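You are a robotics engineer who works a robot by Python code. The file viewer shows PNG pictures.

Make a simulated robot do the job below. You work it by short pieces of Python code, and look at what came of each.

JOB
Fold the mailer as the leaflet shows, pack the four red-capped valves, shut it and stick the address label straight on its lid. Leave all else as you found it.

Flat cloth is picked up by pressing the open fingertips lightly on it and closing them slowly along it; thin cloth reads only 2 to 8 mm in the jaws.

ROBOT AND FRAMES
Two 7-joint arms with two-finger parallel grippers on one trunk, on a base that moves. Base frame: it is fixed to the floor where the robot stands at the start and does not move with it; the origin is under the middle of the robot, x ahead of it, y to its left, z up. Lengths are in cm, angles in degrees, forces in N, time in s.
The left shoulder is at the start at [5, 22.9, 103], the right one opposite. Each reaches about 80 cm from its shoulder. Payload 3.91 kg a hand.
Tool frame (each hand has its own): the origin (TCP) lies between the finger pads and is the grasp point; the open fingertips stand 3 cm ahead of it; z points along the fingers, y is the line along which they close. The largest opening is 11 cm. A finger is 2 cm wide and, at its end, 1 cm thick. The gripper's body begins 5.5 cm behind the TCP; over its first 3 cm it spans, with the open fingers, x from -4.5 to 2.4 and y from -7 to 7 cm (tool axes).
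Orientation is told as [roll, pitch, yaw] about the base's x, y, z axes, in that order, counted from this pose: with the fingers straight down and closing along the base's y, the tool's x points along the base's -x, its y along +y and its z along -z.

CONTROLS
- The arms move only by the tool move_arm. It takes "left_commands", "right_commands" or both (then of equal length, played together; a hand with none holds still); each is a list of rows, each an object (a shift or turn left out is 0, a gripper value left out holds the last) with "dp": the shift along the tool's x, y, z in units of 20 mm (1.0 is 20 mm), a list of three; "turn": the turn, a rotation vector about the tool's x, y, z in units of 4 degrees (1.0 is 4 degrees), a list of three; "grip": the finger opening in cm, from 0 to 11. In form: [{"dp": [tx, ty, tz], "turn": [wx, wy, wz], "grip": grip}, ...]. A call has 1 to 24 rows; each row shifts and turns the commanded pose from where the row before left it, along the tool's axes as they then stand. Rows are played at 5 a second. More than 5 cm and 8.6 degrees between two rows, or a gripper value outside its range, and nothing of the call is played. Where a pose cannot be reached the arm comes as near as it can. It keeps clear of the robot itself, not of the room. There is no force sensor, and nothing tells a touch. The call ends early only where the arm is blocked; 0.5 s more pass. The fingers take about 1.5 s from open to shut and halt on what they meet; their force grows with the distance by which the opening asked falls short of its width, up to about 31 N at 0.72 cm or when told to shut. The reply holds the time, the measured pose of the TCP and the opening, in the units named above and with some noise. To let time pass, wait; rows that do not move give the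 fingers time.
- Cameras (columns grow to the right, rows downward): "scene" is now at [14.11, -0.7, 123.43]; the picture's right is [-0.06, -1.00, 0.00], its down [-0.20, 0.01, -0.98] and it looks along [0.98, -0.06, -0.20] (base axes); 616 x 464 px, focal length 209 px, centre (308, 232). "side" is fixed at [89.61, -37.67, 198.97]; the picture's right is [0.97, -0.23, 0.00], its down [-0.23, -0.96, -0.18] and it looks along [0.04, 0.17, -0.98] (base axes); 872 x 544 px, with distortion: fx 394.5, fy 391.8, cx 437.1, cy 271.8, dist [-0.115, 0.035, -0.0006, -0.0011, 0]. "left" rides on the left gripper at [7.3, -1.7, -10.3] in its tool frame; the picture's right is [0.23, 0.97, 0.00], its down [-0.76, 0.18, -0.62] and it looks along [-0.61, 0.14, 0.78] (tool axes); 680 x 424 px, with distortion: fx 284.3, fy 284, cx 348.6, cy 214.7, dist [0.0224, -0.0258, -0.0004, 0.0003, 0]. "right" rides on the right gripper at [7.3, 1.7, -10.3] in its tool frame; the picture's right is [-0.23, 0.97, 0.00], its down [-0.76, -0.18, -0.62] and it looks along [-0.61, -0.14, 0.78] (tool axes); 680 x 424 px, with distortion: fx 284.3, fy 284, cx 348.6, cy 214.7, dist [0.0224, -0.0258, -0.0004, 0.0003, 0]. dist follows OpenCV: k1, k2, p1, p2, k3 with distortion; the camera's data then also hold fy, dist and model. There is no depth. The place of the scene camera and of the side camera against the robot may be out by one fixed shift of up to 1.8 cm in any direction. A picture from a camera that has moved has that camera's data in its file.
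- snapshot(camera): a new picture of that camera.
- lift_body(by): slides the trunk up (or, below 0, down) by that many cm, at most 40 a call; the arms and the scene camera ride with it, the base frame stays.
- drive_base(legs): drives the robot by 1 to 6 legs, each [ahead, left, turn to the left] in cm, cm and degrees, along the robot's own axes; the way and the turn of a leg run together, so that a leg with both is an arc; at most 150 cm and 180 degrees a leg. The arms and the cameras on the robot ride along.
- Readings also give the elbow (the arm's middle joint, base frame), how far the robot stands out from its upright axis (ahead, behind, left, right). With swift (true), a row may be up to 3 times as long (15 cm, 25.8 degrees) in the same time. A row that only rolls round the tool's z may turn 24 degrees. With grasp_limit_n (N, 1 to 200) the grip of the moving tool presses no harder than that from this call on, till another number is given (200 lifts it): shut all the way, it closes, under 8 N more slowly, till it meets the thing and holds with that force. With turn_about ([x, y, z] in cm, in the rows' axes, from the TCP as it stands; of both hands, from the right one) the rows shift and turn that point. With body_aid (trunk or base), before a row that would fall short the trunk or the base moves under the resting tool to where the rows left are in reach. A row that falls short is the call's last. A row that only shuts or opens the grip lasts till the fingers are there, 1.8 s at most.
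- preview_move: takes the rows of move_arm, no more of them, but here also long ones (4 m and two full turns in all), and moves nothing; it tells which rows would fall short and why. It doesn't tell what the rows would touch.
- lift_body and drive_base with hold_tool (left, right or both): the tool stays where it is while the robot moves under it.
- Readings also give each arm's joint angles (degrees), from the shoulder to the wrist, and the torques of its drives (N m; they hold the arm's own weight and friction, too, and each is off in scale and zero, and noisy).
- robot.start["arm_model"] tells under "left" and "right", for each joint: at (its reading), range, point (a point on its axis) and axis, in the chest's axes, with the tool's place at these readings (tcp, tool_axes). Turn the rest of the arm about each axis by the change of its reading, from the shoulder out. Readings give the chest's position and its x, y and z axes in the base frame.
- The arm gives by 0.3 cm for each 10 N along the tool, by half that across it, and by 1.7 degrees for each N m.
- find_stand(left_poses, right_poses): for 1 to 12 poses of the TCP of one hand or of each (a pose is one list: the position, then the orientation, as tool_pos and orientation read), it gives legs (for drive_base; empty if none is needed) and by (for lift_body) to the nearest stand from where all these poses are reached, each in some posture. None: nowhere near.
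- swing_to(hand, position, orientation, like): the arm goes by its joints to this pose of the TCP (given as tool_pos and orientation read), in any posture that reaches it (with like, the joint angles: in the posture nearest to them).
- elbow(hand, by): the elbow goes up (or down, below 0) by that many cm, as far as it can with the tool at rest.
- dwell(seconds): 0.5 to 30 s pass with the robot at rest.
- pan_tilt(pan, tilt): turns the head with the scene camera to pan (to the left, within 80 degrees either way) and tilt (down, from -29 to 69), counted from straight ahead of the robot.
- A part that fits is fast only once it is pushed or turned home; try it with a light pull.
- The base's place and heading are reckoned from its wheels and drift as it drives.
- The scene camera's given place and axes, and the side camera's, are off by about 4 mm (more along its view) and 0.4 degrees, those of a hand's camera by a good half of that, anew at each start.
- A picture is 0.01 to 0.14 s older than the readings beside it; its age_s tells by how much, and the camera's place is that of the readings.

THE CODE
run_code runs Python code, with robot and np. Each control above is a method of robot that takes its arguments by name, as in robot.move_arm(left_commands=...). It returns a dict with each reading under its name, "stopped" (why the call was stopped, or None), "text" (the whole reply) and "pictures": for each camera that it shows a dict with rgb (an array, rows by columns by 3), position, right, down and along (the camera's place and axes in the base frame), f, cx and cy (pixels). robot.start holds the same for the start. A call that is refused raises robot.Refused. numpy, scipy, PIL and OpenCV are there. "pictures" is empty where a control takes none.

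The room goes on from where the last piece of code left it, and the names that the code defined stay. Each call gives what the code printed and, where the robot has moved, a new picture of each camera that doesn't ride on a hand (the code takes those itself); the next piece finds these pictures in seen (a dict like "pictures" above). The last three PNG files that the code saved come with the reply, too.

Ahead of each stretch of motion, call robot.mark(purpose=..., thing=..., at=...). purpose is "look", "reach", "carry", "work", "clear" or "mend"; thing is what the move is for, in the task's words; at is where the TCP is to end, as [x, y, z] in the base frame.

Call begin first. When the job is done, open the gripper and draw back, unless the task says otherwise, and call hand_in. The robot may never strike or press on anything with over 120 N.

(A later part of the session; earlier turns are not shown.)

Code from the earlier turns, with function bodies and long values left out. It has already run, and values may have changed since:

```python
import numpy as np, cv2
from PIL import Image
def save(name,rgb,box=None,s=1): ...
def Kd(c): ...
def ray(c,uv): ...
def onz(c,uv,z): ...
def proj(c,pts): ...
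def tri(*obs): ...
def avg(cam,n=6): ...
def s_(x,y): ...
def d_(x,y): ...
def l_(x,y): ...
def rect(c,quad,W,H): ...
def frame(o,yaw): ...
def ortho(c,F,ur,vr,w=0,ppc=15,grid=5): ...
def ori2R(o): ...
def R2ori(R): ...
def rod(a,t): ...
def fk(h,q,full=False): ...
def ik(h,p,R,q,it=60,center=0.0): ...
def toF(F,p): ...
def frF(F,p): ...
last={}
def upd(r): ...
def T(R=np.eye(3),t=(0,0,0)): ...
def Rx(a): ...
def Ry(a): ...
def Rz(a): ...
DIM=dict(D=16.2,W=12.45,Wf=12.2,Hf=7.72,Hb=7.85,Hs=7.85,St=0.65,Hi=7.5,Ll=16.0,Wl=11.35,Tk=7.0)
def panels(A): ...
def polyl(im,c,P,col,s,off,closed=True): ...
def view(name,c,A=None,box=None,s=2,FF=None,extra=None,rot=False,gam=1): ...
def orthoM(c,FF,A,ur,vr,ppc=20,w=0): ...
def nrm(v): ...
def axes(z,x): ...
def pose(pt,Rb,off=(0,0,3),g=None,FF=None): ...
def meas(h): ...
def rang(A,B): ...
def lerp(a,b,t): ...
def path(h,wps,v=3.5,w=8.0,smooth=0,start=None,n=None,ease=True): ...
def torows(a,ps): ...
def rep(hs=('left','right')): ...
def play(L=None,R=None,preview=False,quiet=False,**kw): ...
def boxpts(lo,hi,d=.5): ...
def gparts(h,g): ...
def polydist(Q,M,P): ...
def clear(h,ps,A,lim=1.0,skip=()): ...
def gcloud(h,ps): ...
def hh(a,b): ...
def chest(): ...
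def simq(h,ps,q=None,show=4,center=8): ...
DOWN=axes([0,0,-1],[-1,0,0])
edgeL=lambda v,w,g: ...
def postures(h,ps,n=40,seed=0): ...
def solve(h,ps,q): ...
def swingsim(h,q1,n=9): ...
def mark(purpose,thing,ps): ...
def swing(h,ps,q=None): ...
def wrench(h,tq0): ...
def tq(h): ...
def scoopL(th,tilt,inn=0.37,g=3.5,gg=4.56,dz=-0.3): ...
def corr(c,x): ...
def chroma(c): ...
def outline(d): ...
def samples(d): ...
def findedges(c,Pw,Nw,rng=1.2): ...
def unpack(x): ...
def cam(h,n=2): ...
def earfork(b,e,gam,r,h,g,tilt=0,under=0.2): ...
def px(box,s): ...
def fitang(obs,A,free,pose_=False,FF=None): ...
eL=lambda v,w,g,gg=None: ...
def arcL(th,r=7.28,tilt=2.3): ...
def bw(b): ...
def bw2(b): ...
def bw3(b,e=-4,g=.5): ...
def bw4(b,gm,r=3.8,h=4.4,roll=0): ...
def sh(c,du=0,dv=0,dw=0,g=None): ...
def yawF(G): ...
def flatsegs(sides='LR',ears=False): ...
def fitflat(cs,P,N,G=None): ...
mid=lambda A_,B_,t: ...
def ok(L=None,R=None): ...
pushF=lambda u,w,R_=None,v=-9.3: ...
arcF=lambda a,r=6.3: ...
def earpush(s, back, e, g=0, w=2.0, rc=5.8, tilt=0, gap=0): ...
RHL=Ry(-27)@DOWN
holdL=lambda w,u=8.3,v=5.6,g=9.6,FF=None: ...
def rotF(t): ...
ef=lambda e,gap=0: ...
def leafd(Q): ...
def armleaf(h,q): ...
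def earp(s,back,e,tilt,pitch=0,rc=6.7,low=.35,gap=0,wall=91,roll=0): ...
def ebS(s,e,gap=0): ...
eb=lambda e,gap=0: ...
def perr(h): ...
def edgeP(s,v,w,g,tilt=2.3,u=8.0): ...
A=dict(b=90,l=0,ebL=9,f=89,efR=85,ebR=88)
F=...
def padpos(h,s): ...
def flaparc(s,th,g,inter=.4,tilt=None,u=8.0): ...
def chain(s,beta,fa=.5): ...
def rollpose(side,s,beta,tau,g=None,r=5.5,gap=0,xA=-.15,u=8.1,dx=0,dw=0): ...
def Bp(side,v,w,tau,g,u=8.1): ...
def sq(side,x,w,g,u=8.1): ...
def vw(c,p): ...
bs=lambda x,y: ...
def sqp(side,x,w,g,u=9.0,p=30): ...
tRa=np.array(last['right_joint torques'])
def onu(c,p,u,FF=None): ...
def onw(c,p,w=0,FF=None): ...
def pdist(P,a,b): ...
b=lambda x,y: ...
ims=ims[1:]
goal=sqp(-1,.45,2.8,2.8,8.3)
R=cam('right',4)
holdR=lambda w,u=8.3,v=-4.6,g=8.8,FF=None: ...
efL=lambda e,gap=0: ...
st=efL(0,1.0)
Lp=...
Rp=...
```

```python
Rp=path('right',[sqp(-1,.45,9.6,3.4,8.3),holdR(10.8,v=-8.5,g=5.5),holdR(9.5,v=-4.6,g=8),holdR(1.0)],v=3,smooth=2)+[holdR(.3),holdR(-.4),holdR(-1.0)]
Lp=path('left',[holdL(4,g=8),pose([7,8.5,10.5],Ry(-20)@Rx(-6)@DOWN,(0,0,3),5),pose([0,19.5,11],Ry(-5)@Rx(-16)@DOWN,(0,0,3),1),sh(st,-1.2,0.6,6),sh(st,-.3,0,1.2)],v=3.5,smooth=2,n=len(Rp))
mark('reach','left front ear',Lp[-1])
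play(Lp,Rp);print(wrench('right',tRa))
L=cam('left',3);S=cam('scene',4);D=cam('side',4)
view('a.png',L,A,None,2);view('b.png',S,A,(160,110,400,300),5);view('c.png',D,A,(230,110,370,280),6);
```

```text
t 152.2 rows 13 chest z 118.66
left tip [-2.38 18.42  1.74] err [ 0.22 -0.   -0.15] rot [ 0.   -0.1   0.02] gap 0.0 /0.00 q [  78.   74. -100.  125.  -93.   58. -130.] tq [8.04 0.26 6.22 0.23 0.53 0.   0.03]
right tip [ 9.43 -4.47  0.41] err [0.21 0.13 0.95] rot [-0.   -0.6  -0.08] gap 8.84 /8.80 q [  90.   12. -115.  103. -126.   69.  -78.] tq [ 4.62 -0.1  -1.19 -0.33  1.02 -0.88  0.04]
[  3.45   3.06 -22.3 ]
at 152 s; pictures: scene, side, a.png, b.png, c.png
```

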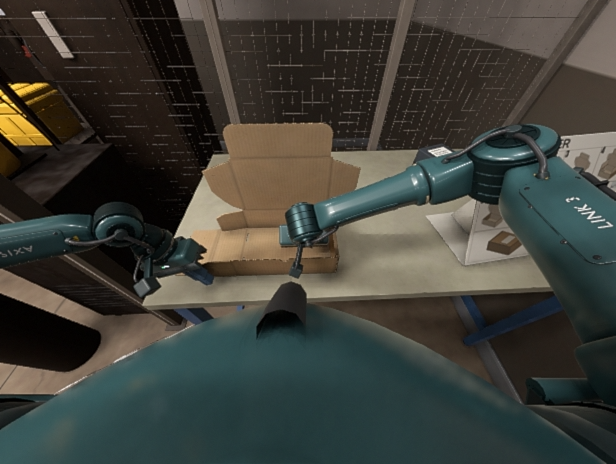

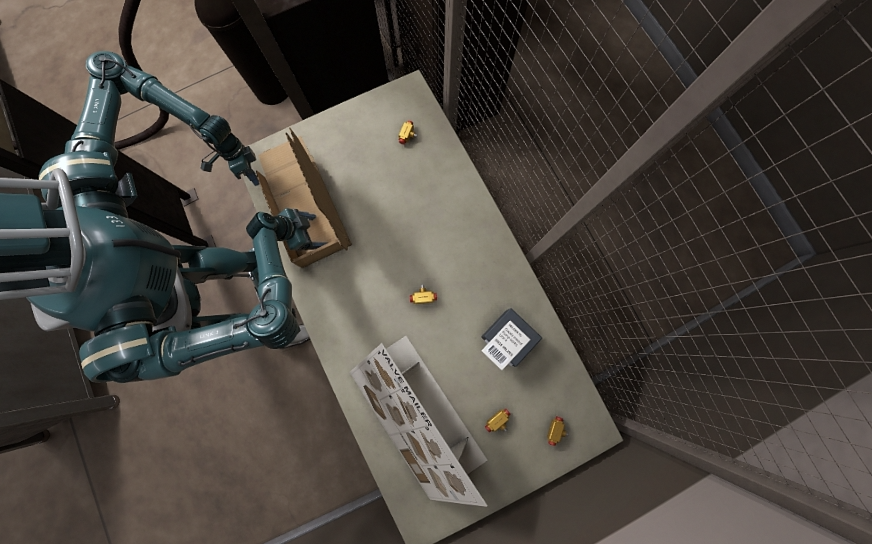

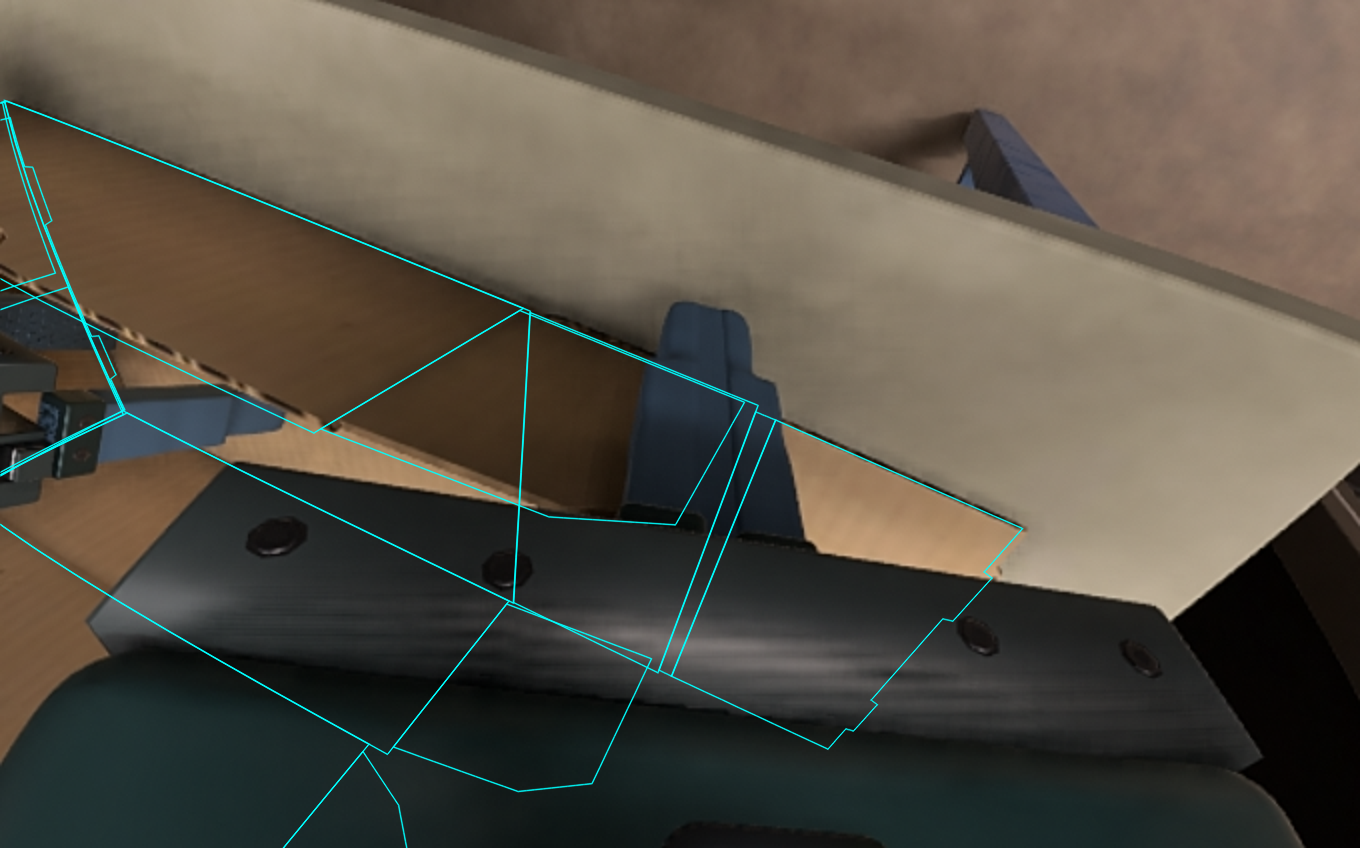

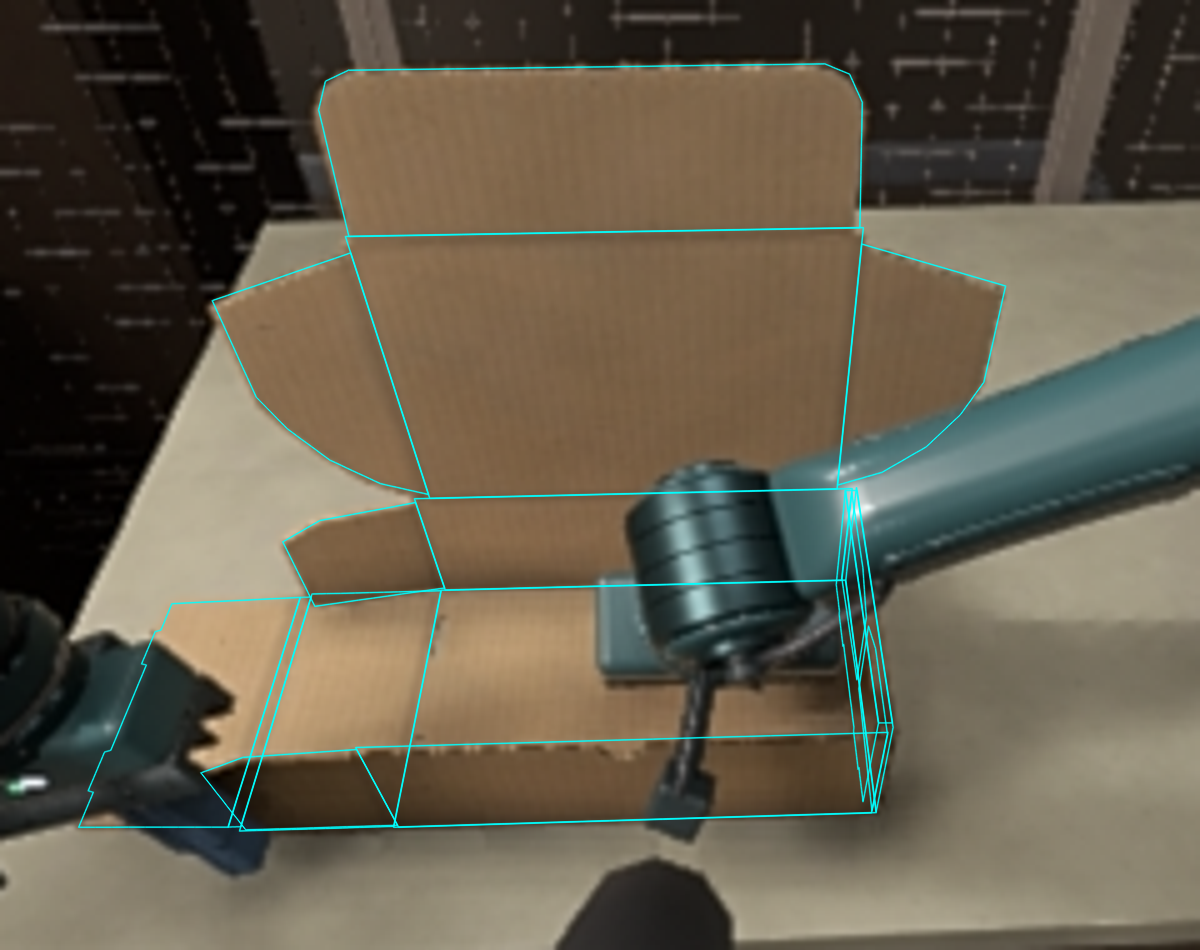

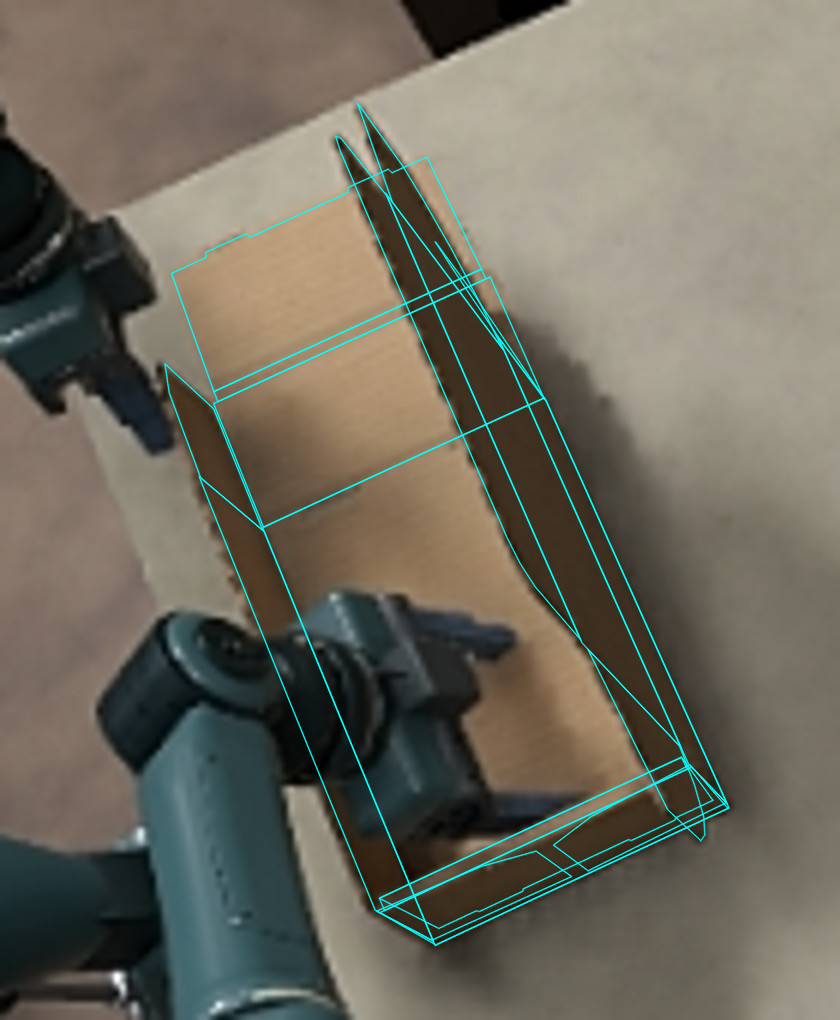

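```python
Lp=path('left',[efL(0,.4)]+[efL(e) for e in list(range(0,131,10))+[136]],v=1.45)
print(len(Lp));mark('work','left front ear: fold in',Lp[-1])
if ok(Lp):
    play(Lp)
    L=cam('left',3);S=cam('scene',4)
    view('a.png',L,{**A,'efL':136},None,2);view('b.png',S,{**A,'efL':136},(160,110,400,300),5)
```

```text
15
every row is in reach
t 156.1 rows 15 chest z 118.62
left tip [5.47 8.96 0.46] err [ 0.02  0.11 -0.03] rot [-0.1  -0.2  -0.08] gap 0.0 /0.00 q [  83.   43. -103.  108.  -97.   68. -112.] tq [11.55 -0.5   6.61  0.89  0.5   0.    0.12]
right tip [ 9.43 -4.47  0.42] err [0.21 0.13 0.96] rot [-0.   -0.6  -0.08] gap 8.84 /8.80 q [  90.   12. -115.  103. -126.   69.  -78.] tq [ 4.67 -0.54 -0.92 -0.74  0.89 -0.86  0.05]
at 156 s; pictures: scene, side, a.png, b.png
```

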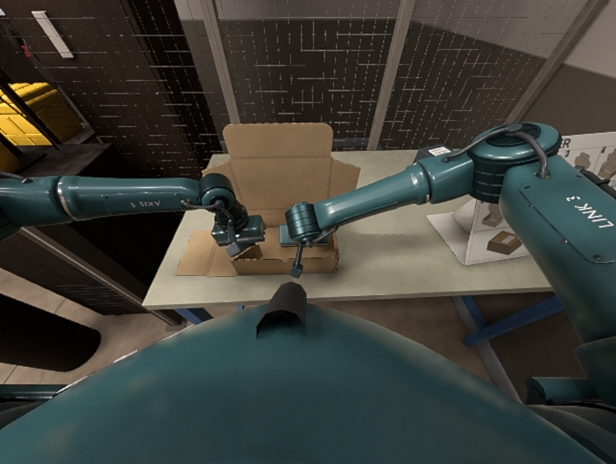

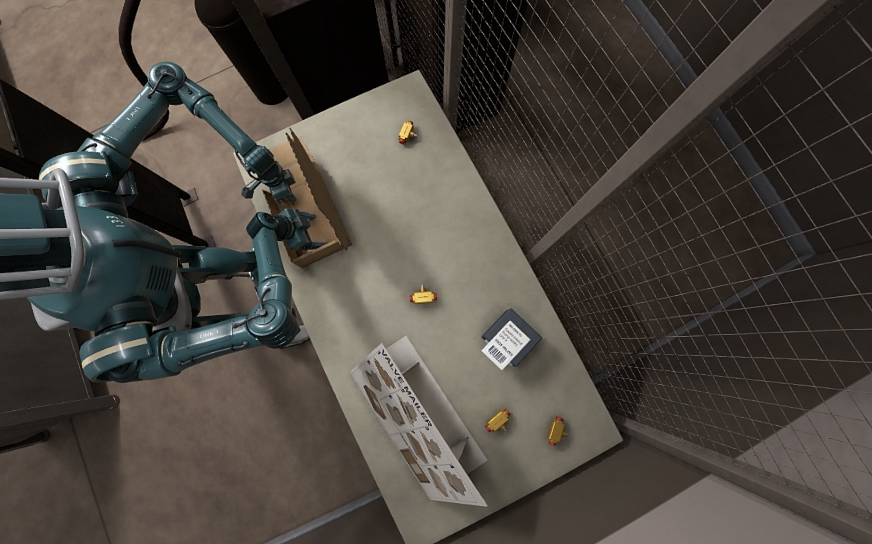

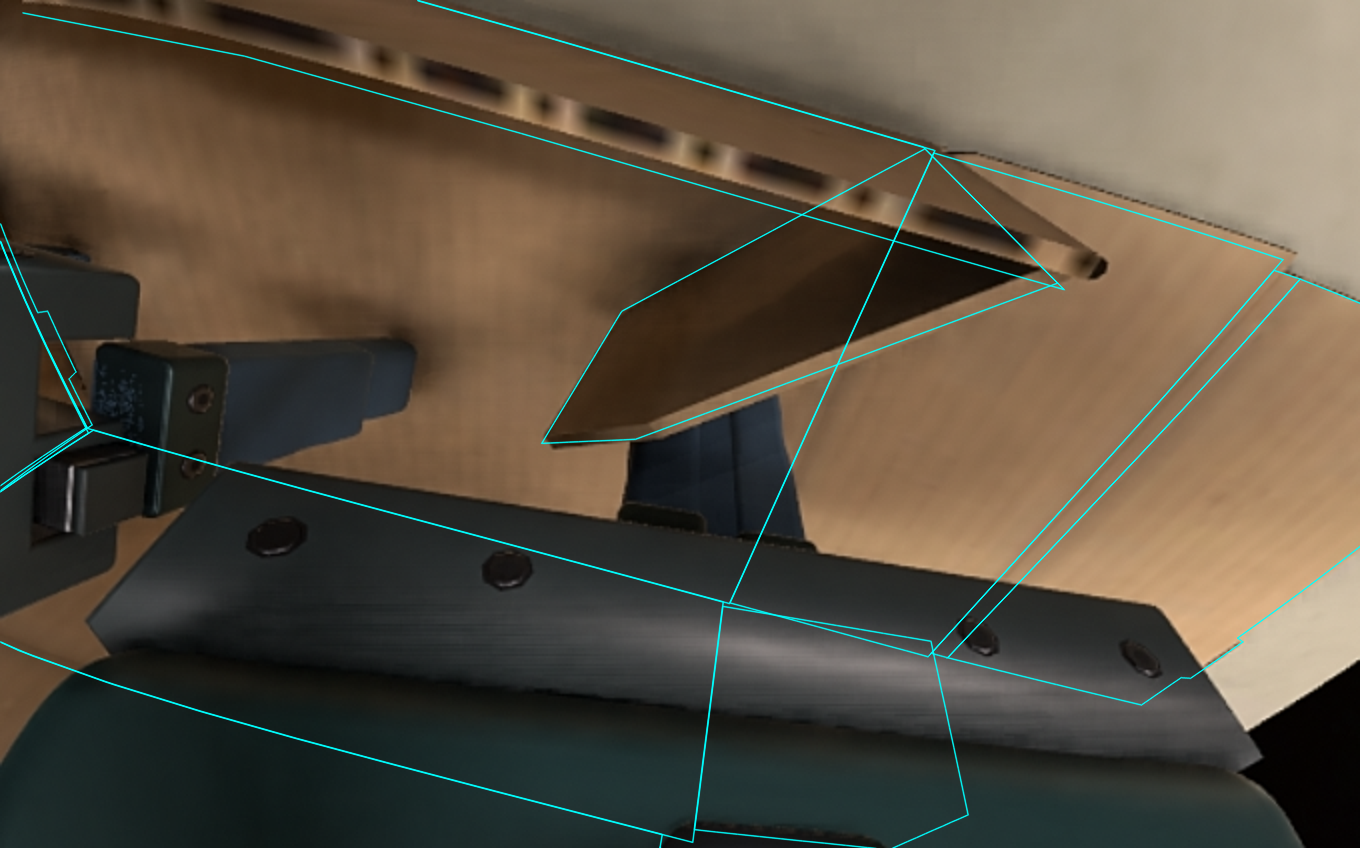

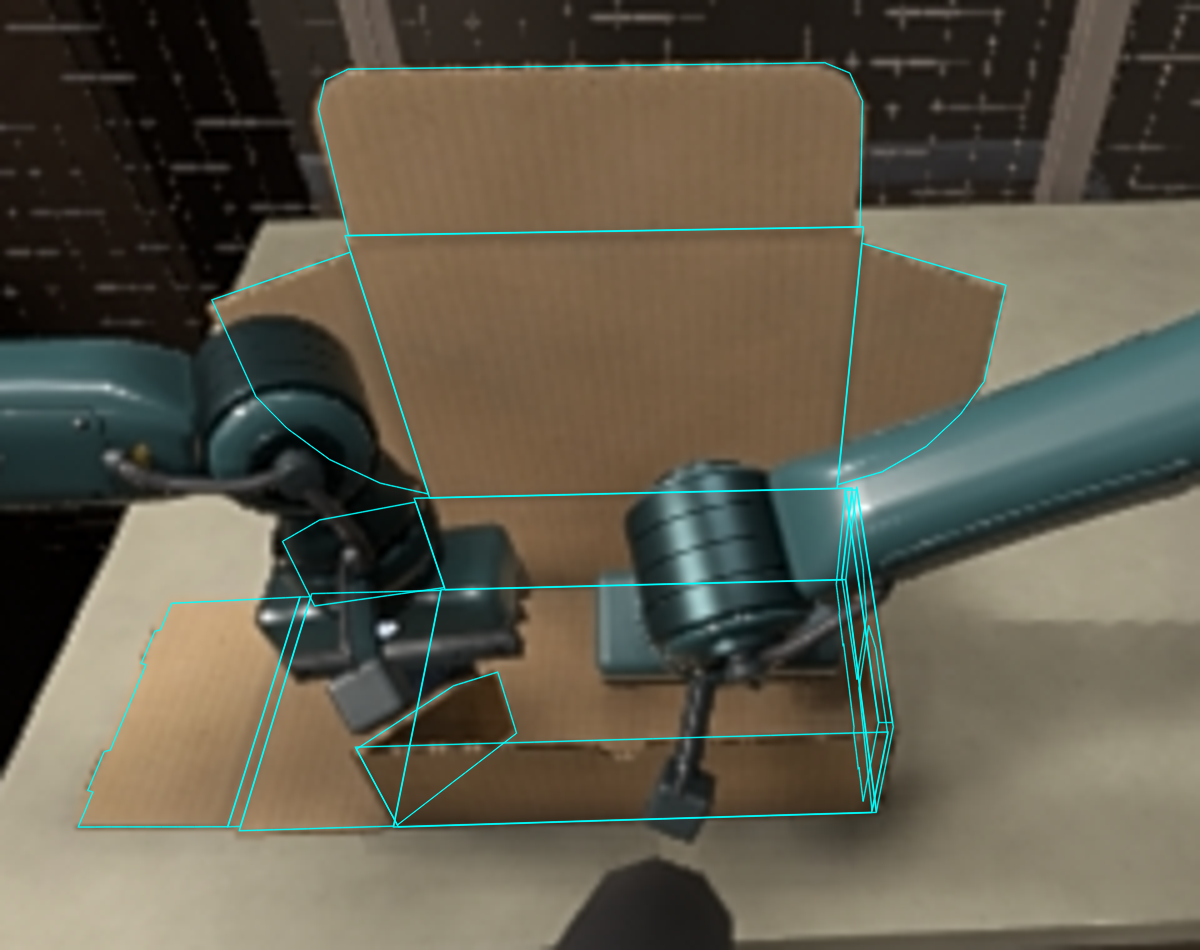

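```python
A.update(efL=87,f=88)
T26=Rx(-26)@DOWN
wp=[efL(112),efL(88),pose([7.5,17,1.2],Rx(-18)@DOWN,(0,0,3),0),pose([14.0,22.6,1.7],T26,(0,0,3),0),pose([19.0,22.4,1.7],T26,(0,0,3),0),ebS(1,5,.9)]
Lp=path('left',wp,v=2.6,smooth=1)
print(len(Lp))
for i,l in enumerate(Lp): print(i,toF(F,l[0]+3*l[1][:,2]),clear('left',l,A,.9,skip=('efL',) if i<4 else ()))
good=ok(Lp)
if good:
    mark('reach','left back ear',Lp[-1]);play(Lp)
    L=cam('left',3);S=cam('scene',4);D=cam('side',4)
    view('a.png',L,A,None,2);view('b.png',S,A,(160,110,400,300),5);view('c.png',D,A,(230,110,370,280),6);
```

```text
12
0 [ 6.1  10.03  0.5 ] {'tip+:table': 0.35, 'tip-:table': 0.5}
1 [ 6.53 12.29  0.55] {'tip+:table': 0.35, 'tip-:table': 0.55}
2 [ 6.7  14.59  0.77] {'tip+:table': 0.51, 'tip-:table': 0.77}
3 [ 7.7  16.72  1.12] {'tip+:table': 0.81}
4 [ 9.29 18.54  1.33] {}
5 [11.14 20.13  1.47] {}
6 [13.11 21.55  1.6 ] {}
7 [15.37 22.55  1.7 ] {}
8 [17.85 22.35  1.68] {}
9 [18.41 20.51  1.37] {'tip+:table': 0.79}
10 [18.03 19.27  1.17] {'tip+:table': 0.49}
11 [17.85 18.65  1.07] {'tip+:table': 0.35}
every row is in reach
t 158.9 rows 12 chest z 118.47
left tip [17.71 18.63  1.14] err [-0.14 -0.01  0.07] rot [-0.09 -0.16 -0.08] gap 0.0 /0.00 q [  73.   49.  -89.   68.  -56.   64. -162.] tq [13.32  0.75  6.23 -0.69  0.83  0.14  0.1 ]
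right tip [ 9.43 -4.47  0.42] err [0.21 0.13 0.96] rot [-0.   -0.6  -0.08] gap 8.84 /8.80 q [  90.   12. -115.  103. -126.   69.  -78.] tq [ 4.75 -0.55 -0.94 -0.65  0.95 -0.7   0.07]
at 159 s; pictures: scene, side, a.png, b.png, c.png
```

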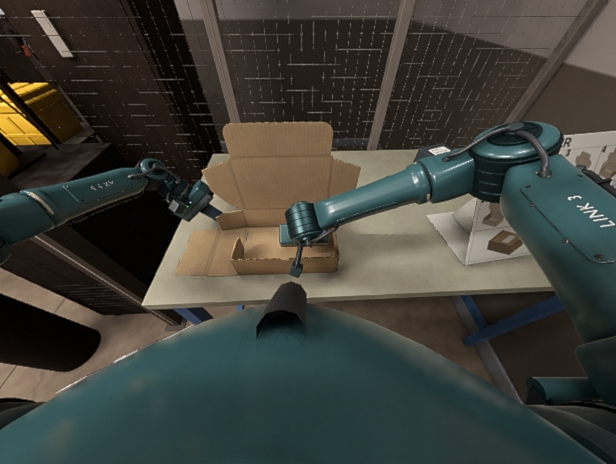

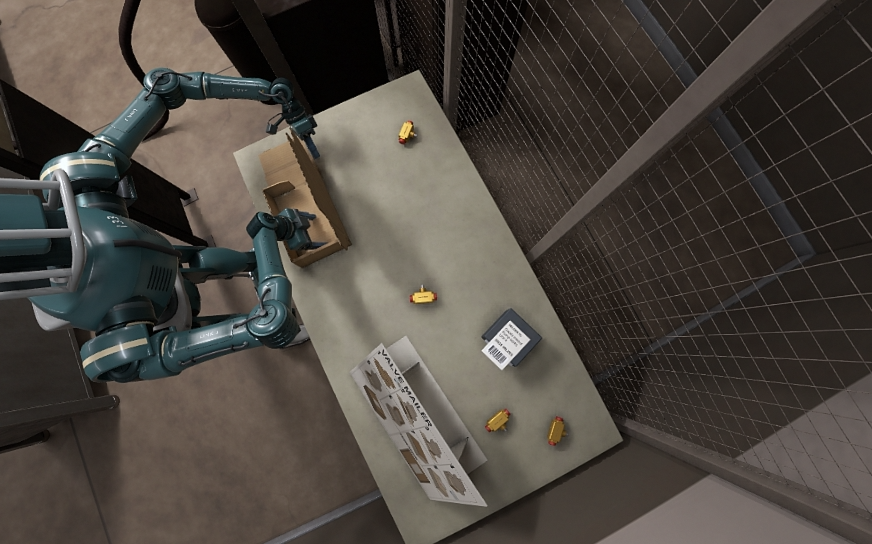

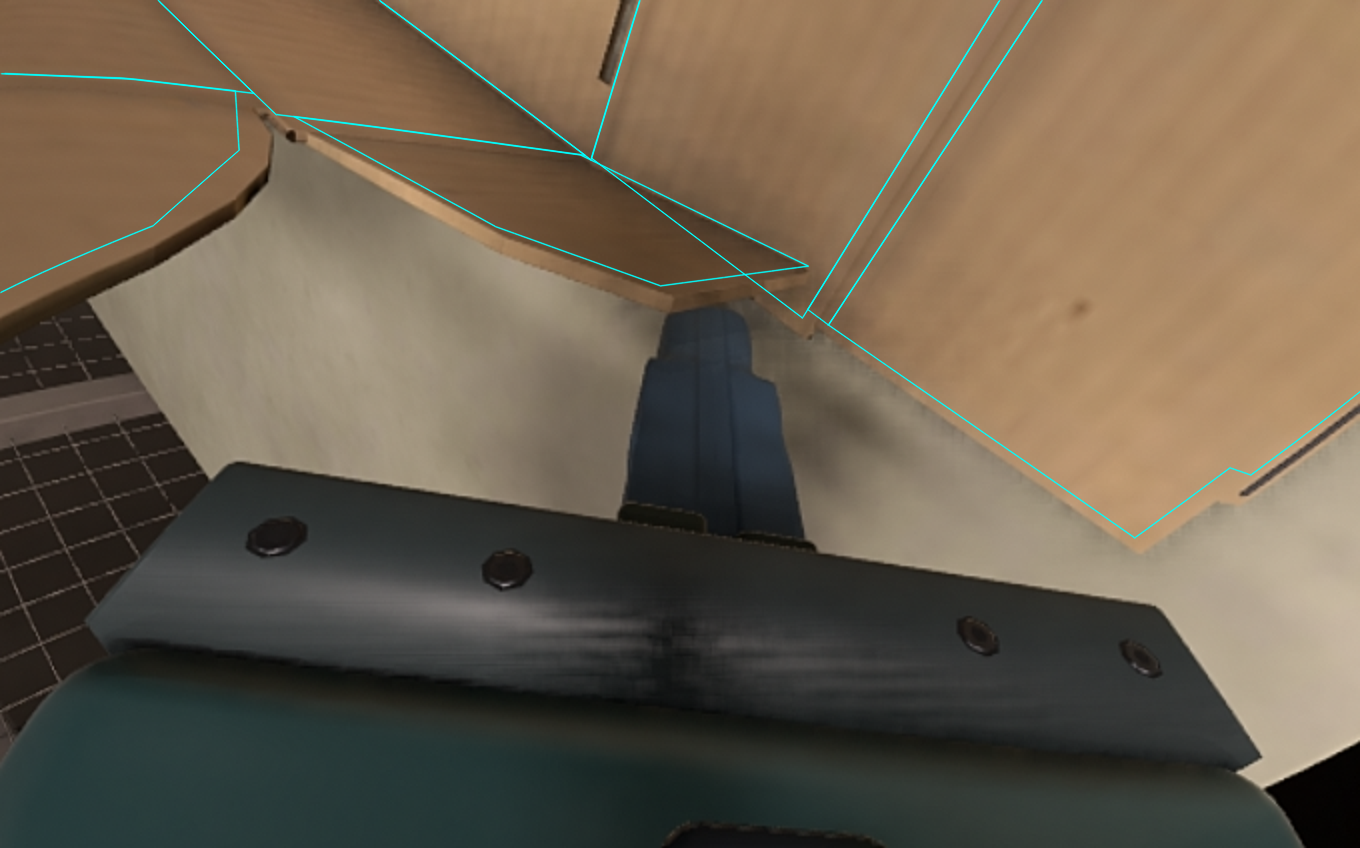

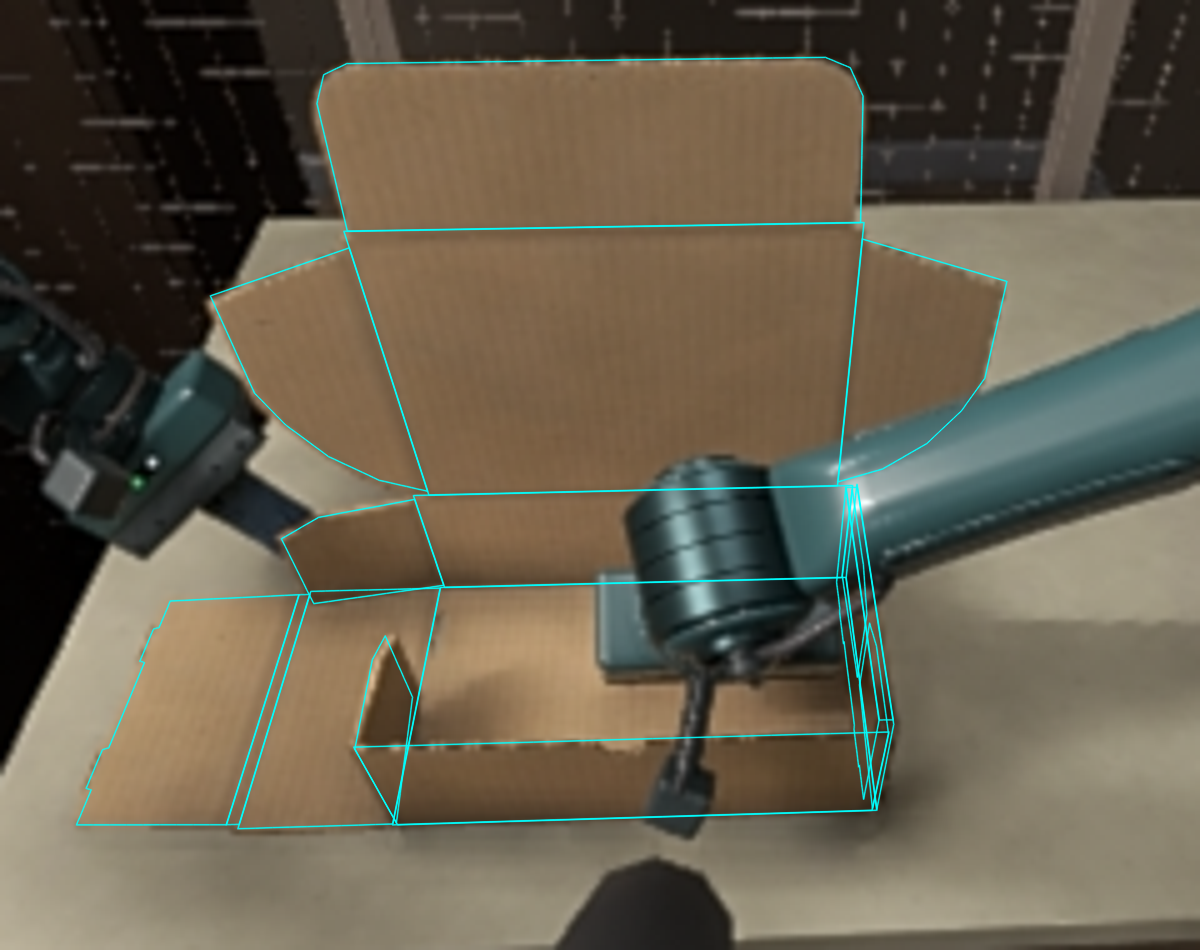

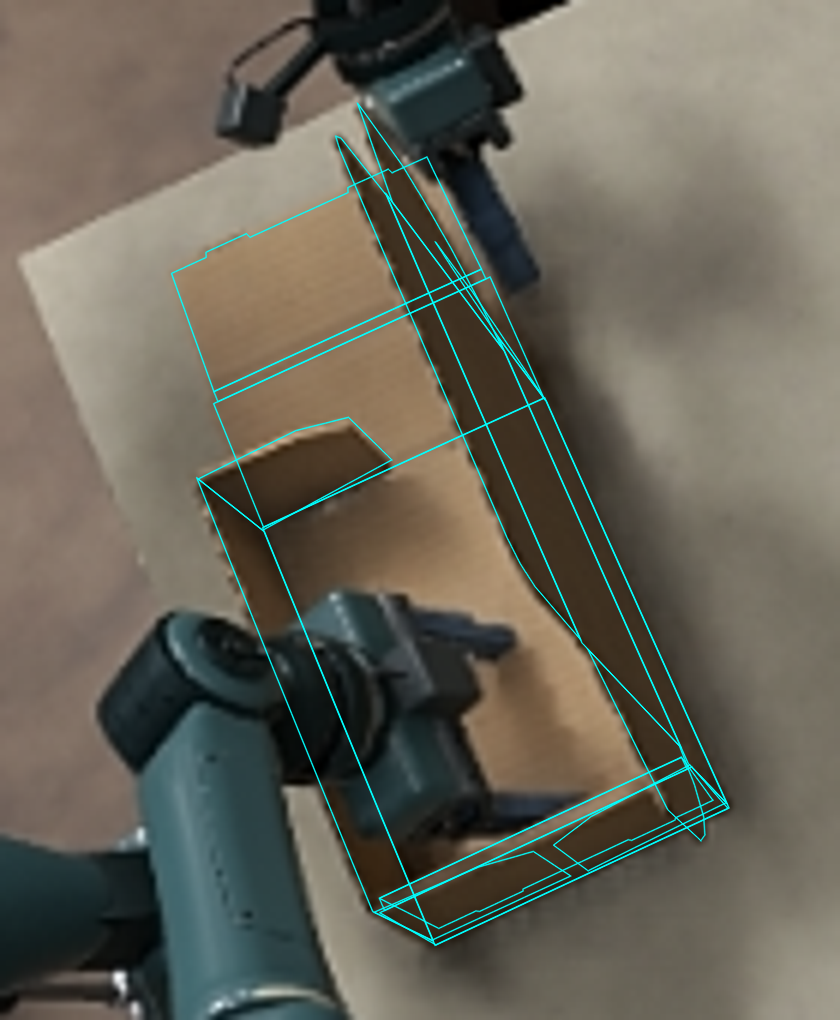

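```python
A.update(efL=91)
es=list(range(10,131,10))+[135]
for e in es[3::2]: print(e,clear('left',ebS(1,e),{**A,'ebL':e},.8,skip=('ebL',)))
Lp=path('left',[ebS(1,e) for e in es],v=1.45,w=6)
print(len(Lp));mark('work','left back ear: fold in',Lp[-1])
if ok(Lp):
    play(Lp)
    L=cam('left',3);S=cam('scene',4)
    view('a.png',L,{**A,'ebL':135},None,2);view('b.png',S,{**A,'ebL':135},(160,110,400,300),5)
```

```text
40 {'tip+:table': 0.35}
60 {'tip+:table': 0.35}
80 {'tip+:table': 0.35, 'tip-:table': 0.72}
100 {'tip+:table': 0.35, 'tip-:table': 0.59}
120 {'tip+:table': 0.35, 'tip-:table': 0.52}
135 {'tip+:table': 0.35, 'tip-:table': 0.52}
13
every row is in reach
t 161.9 rows 13 chest z 118.73
left tip [10.87  8.96  0.64] err [-0.03 -0.11 -0.04] rot [-0.1 -0.4 -0.1] gap 0.0 /0.00 q [  83.   43. -102.  104. -104.   62. -114.] tq [12.01 -1.41  7.64 -0.32  0.32 -0.34 -0.05]
right tip [ 9.44 -4.46  0.42] err [0.22 0.14 0.96] rot [-0.   -0.6  -0.08] gap 8.84 /8.80 q [  90.   12. -115.  103. -126.   69.  -78.] tq [ 4.7  -0.24 -0.82 -0.4   0.87 -0.96  0.05]
at 162 s; pictures: scene, side, a.png, b.png
```

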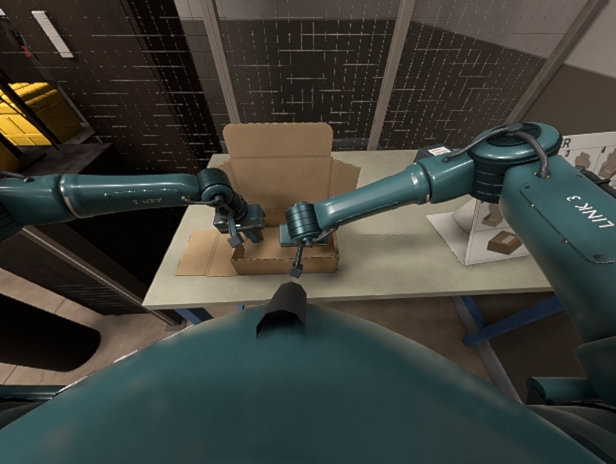

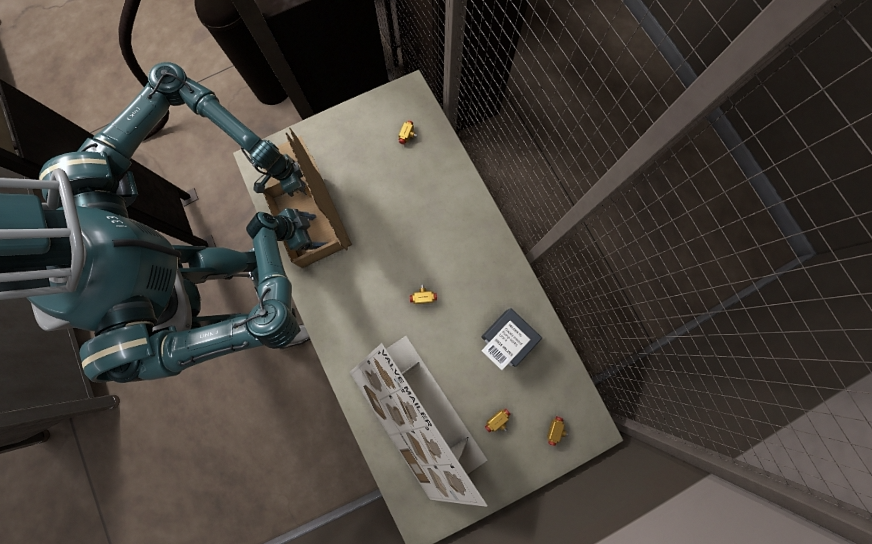

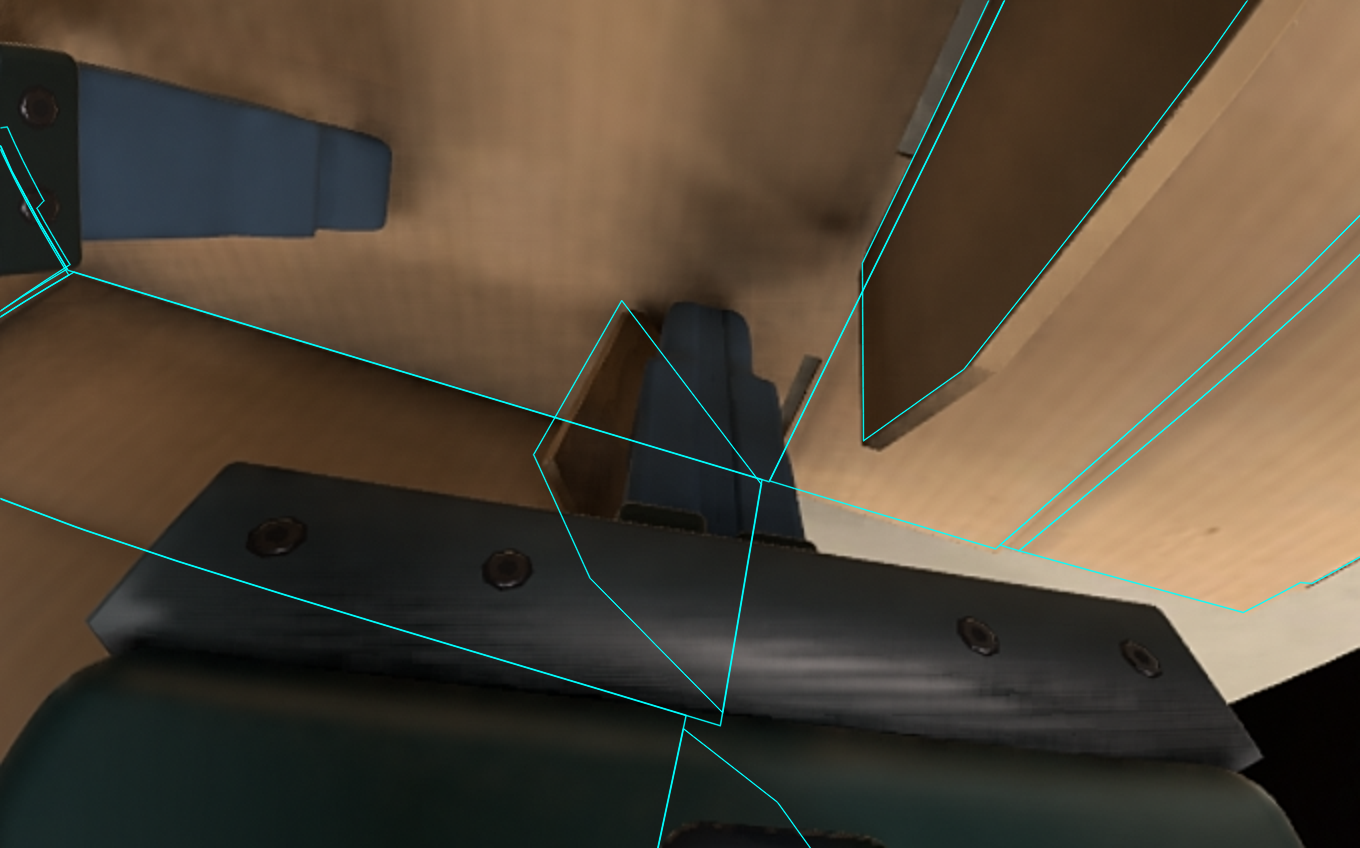

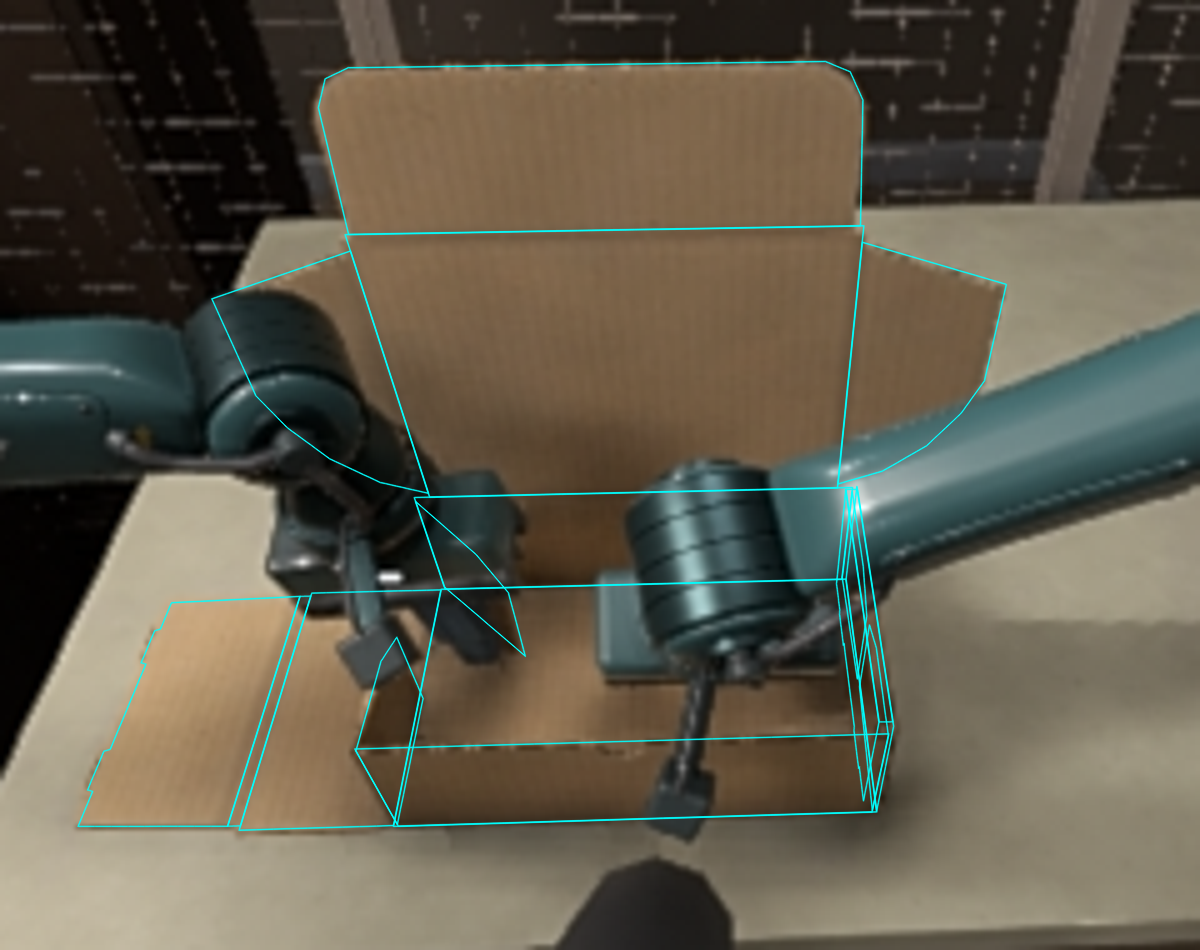

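```python
A.update(ebL=89)
wp=[ebS(1,112),ebS(1,92),ebS(1,75,.5),pose([9.6,19,2.0],Rx(-14)@DOWN,(0,0,3),3.0),edgeP(1,28.6,2.4,7.5,4),edgeP(1,29.1,.7,7.5,3)]
Lp=path('left',wp,v=2.6,smooth=1)
print(len(Lp))
for i,l in enumerate(Lp): print(i,toF(F,l[0]+3*l[1][:,2]),round(l[2],1),clear('left',l,A,.9,skip=('ebL',) if i<4 else ()))
if ok(Lp):
    mark('reach','left side flap',Lp[-1]);play(Lp)
    L=cam('left',4);S=cam('scene',4);D=cam('side',4)
    view('a.png',L,A,None,2);view('b.png',S,A,(160,110,400,300),5)
    tLa=np.array(last['left_joint torques'])
```

```text
10
0 [10.62 10.46  0.68] 0.0 {'tip+:table': 0.35, 'tip-:table': 0.52}
1 [10.91 12.64  0.76] 0.0 {'tip+:table': 0.34, 'tip-:table': 0.6}
2 [11.58 14.72  0.86] 0.0 {'tip+:table': 0.35, 'tip-:table': 0.72}
3 [10.82 16.9   1.36] 1.3 {'tip+:table': 0.72}
4 [ 9.93 18.61  1.81] 2.7 {}
5 [ 9.24 20.37  2.14] 4.0 {}
6 [ 8.74 22.15  2.34] 5.4 {}
7 [ 8.25 23.98  2.39] 6.8 {}
8 [ 8.   25.11  1.76] 7.5 {}
9 [ 8.   25.36  0.9 ] 7.5 {'tip+:table': 0.65}
every row is in reach
t 164.4 rows 10 chest z 118.81
left tip [ 8.11 25.36  0.83] err [ 0.09  0.   -0.07] rot [-0.   -0.3  -0.08] gap 7.55 /7.50 q [  84.   61. -103.  102.  -94.   71. -136.] tq [10.97  0.44  6.59 -0.62  0.34  0.1   0.06]
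right tip [ 9.44 -4.46  0.41] err [0.22 0.14 0.95] rot [-0.   -0.6  -0.08] gap 8.84 /8.80 q [  90.   11. -115.  103. -126.   68.  -78.] tq [ 4.45 -0.29 -0.97 -0.53  0.92 -0.95  0.08]
at 164 s; pictures: scene, side, a.png, b.png
```

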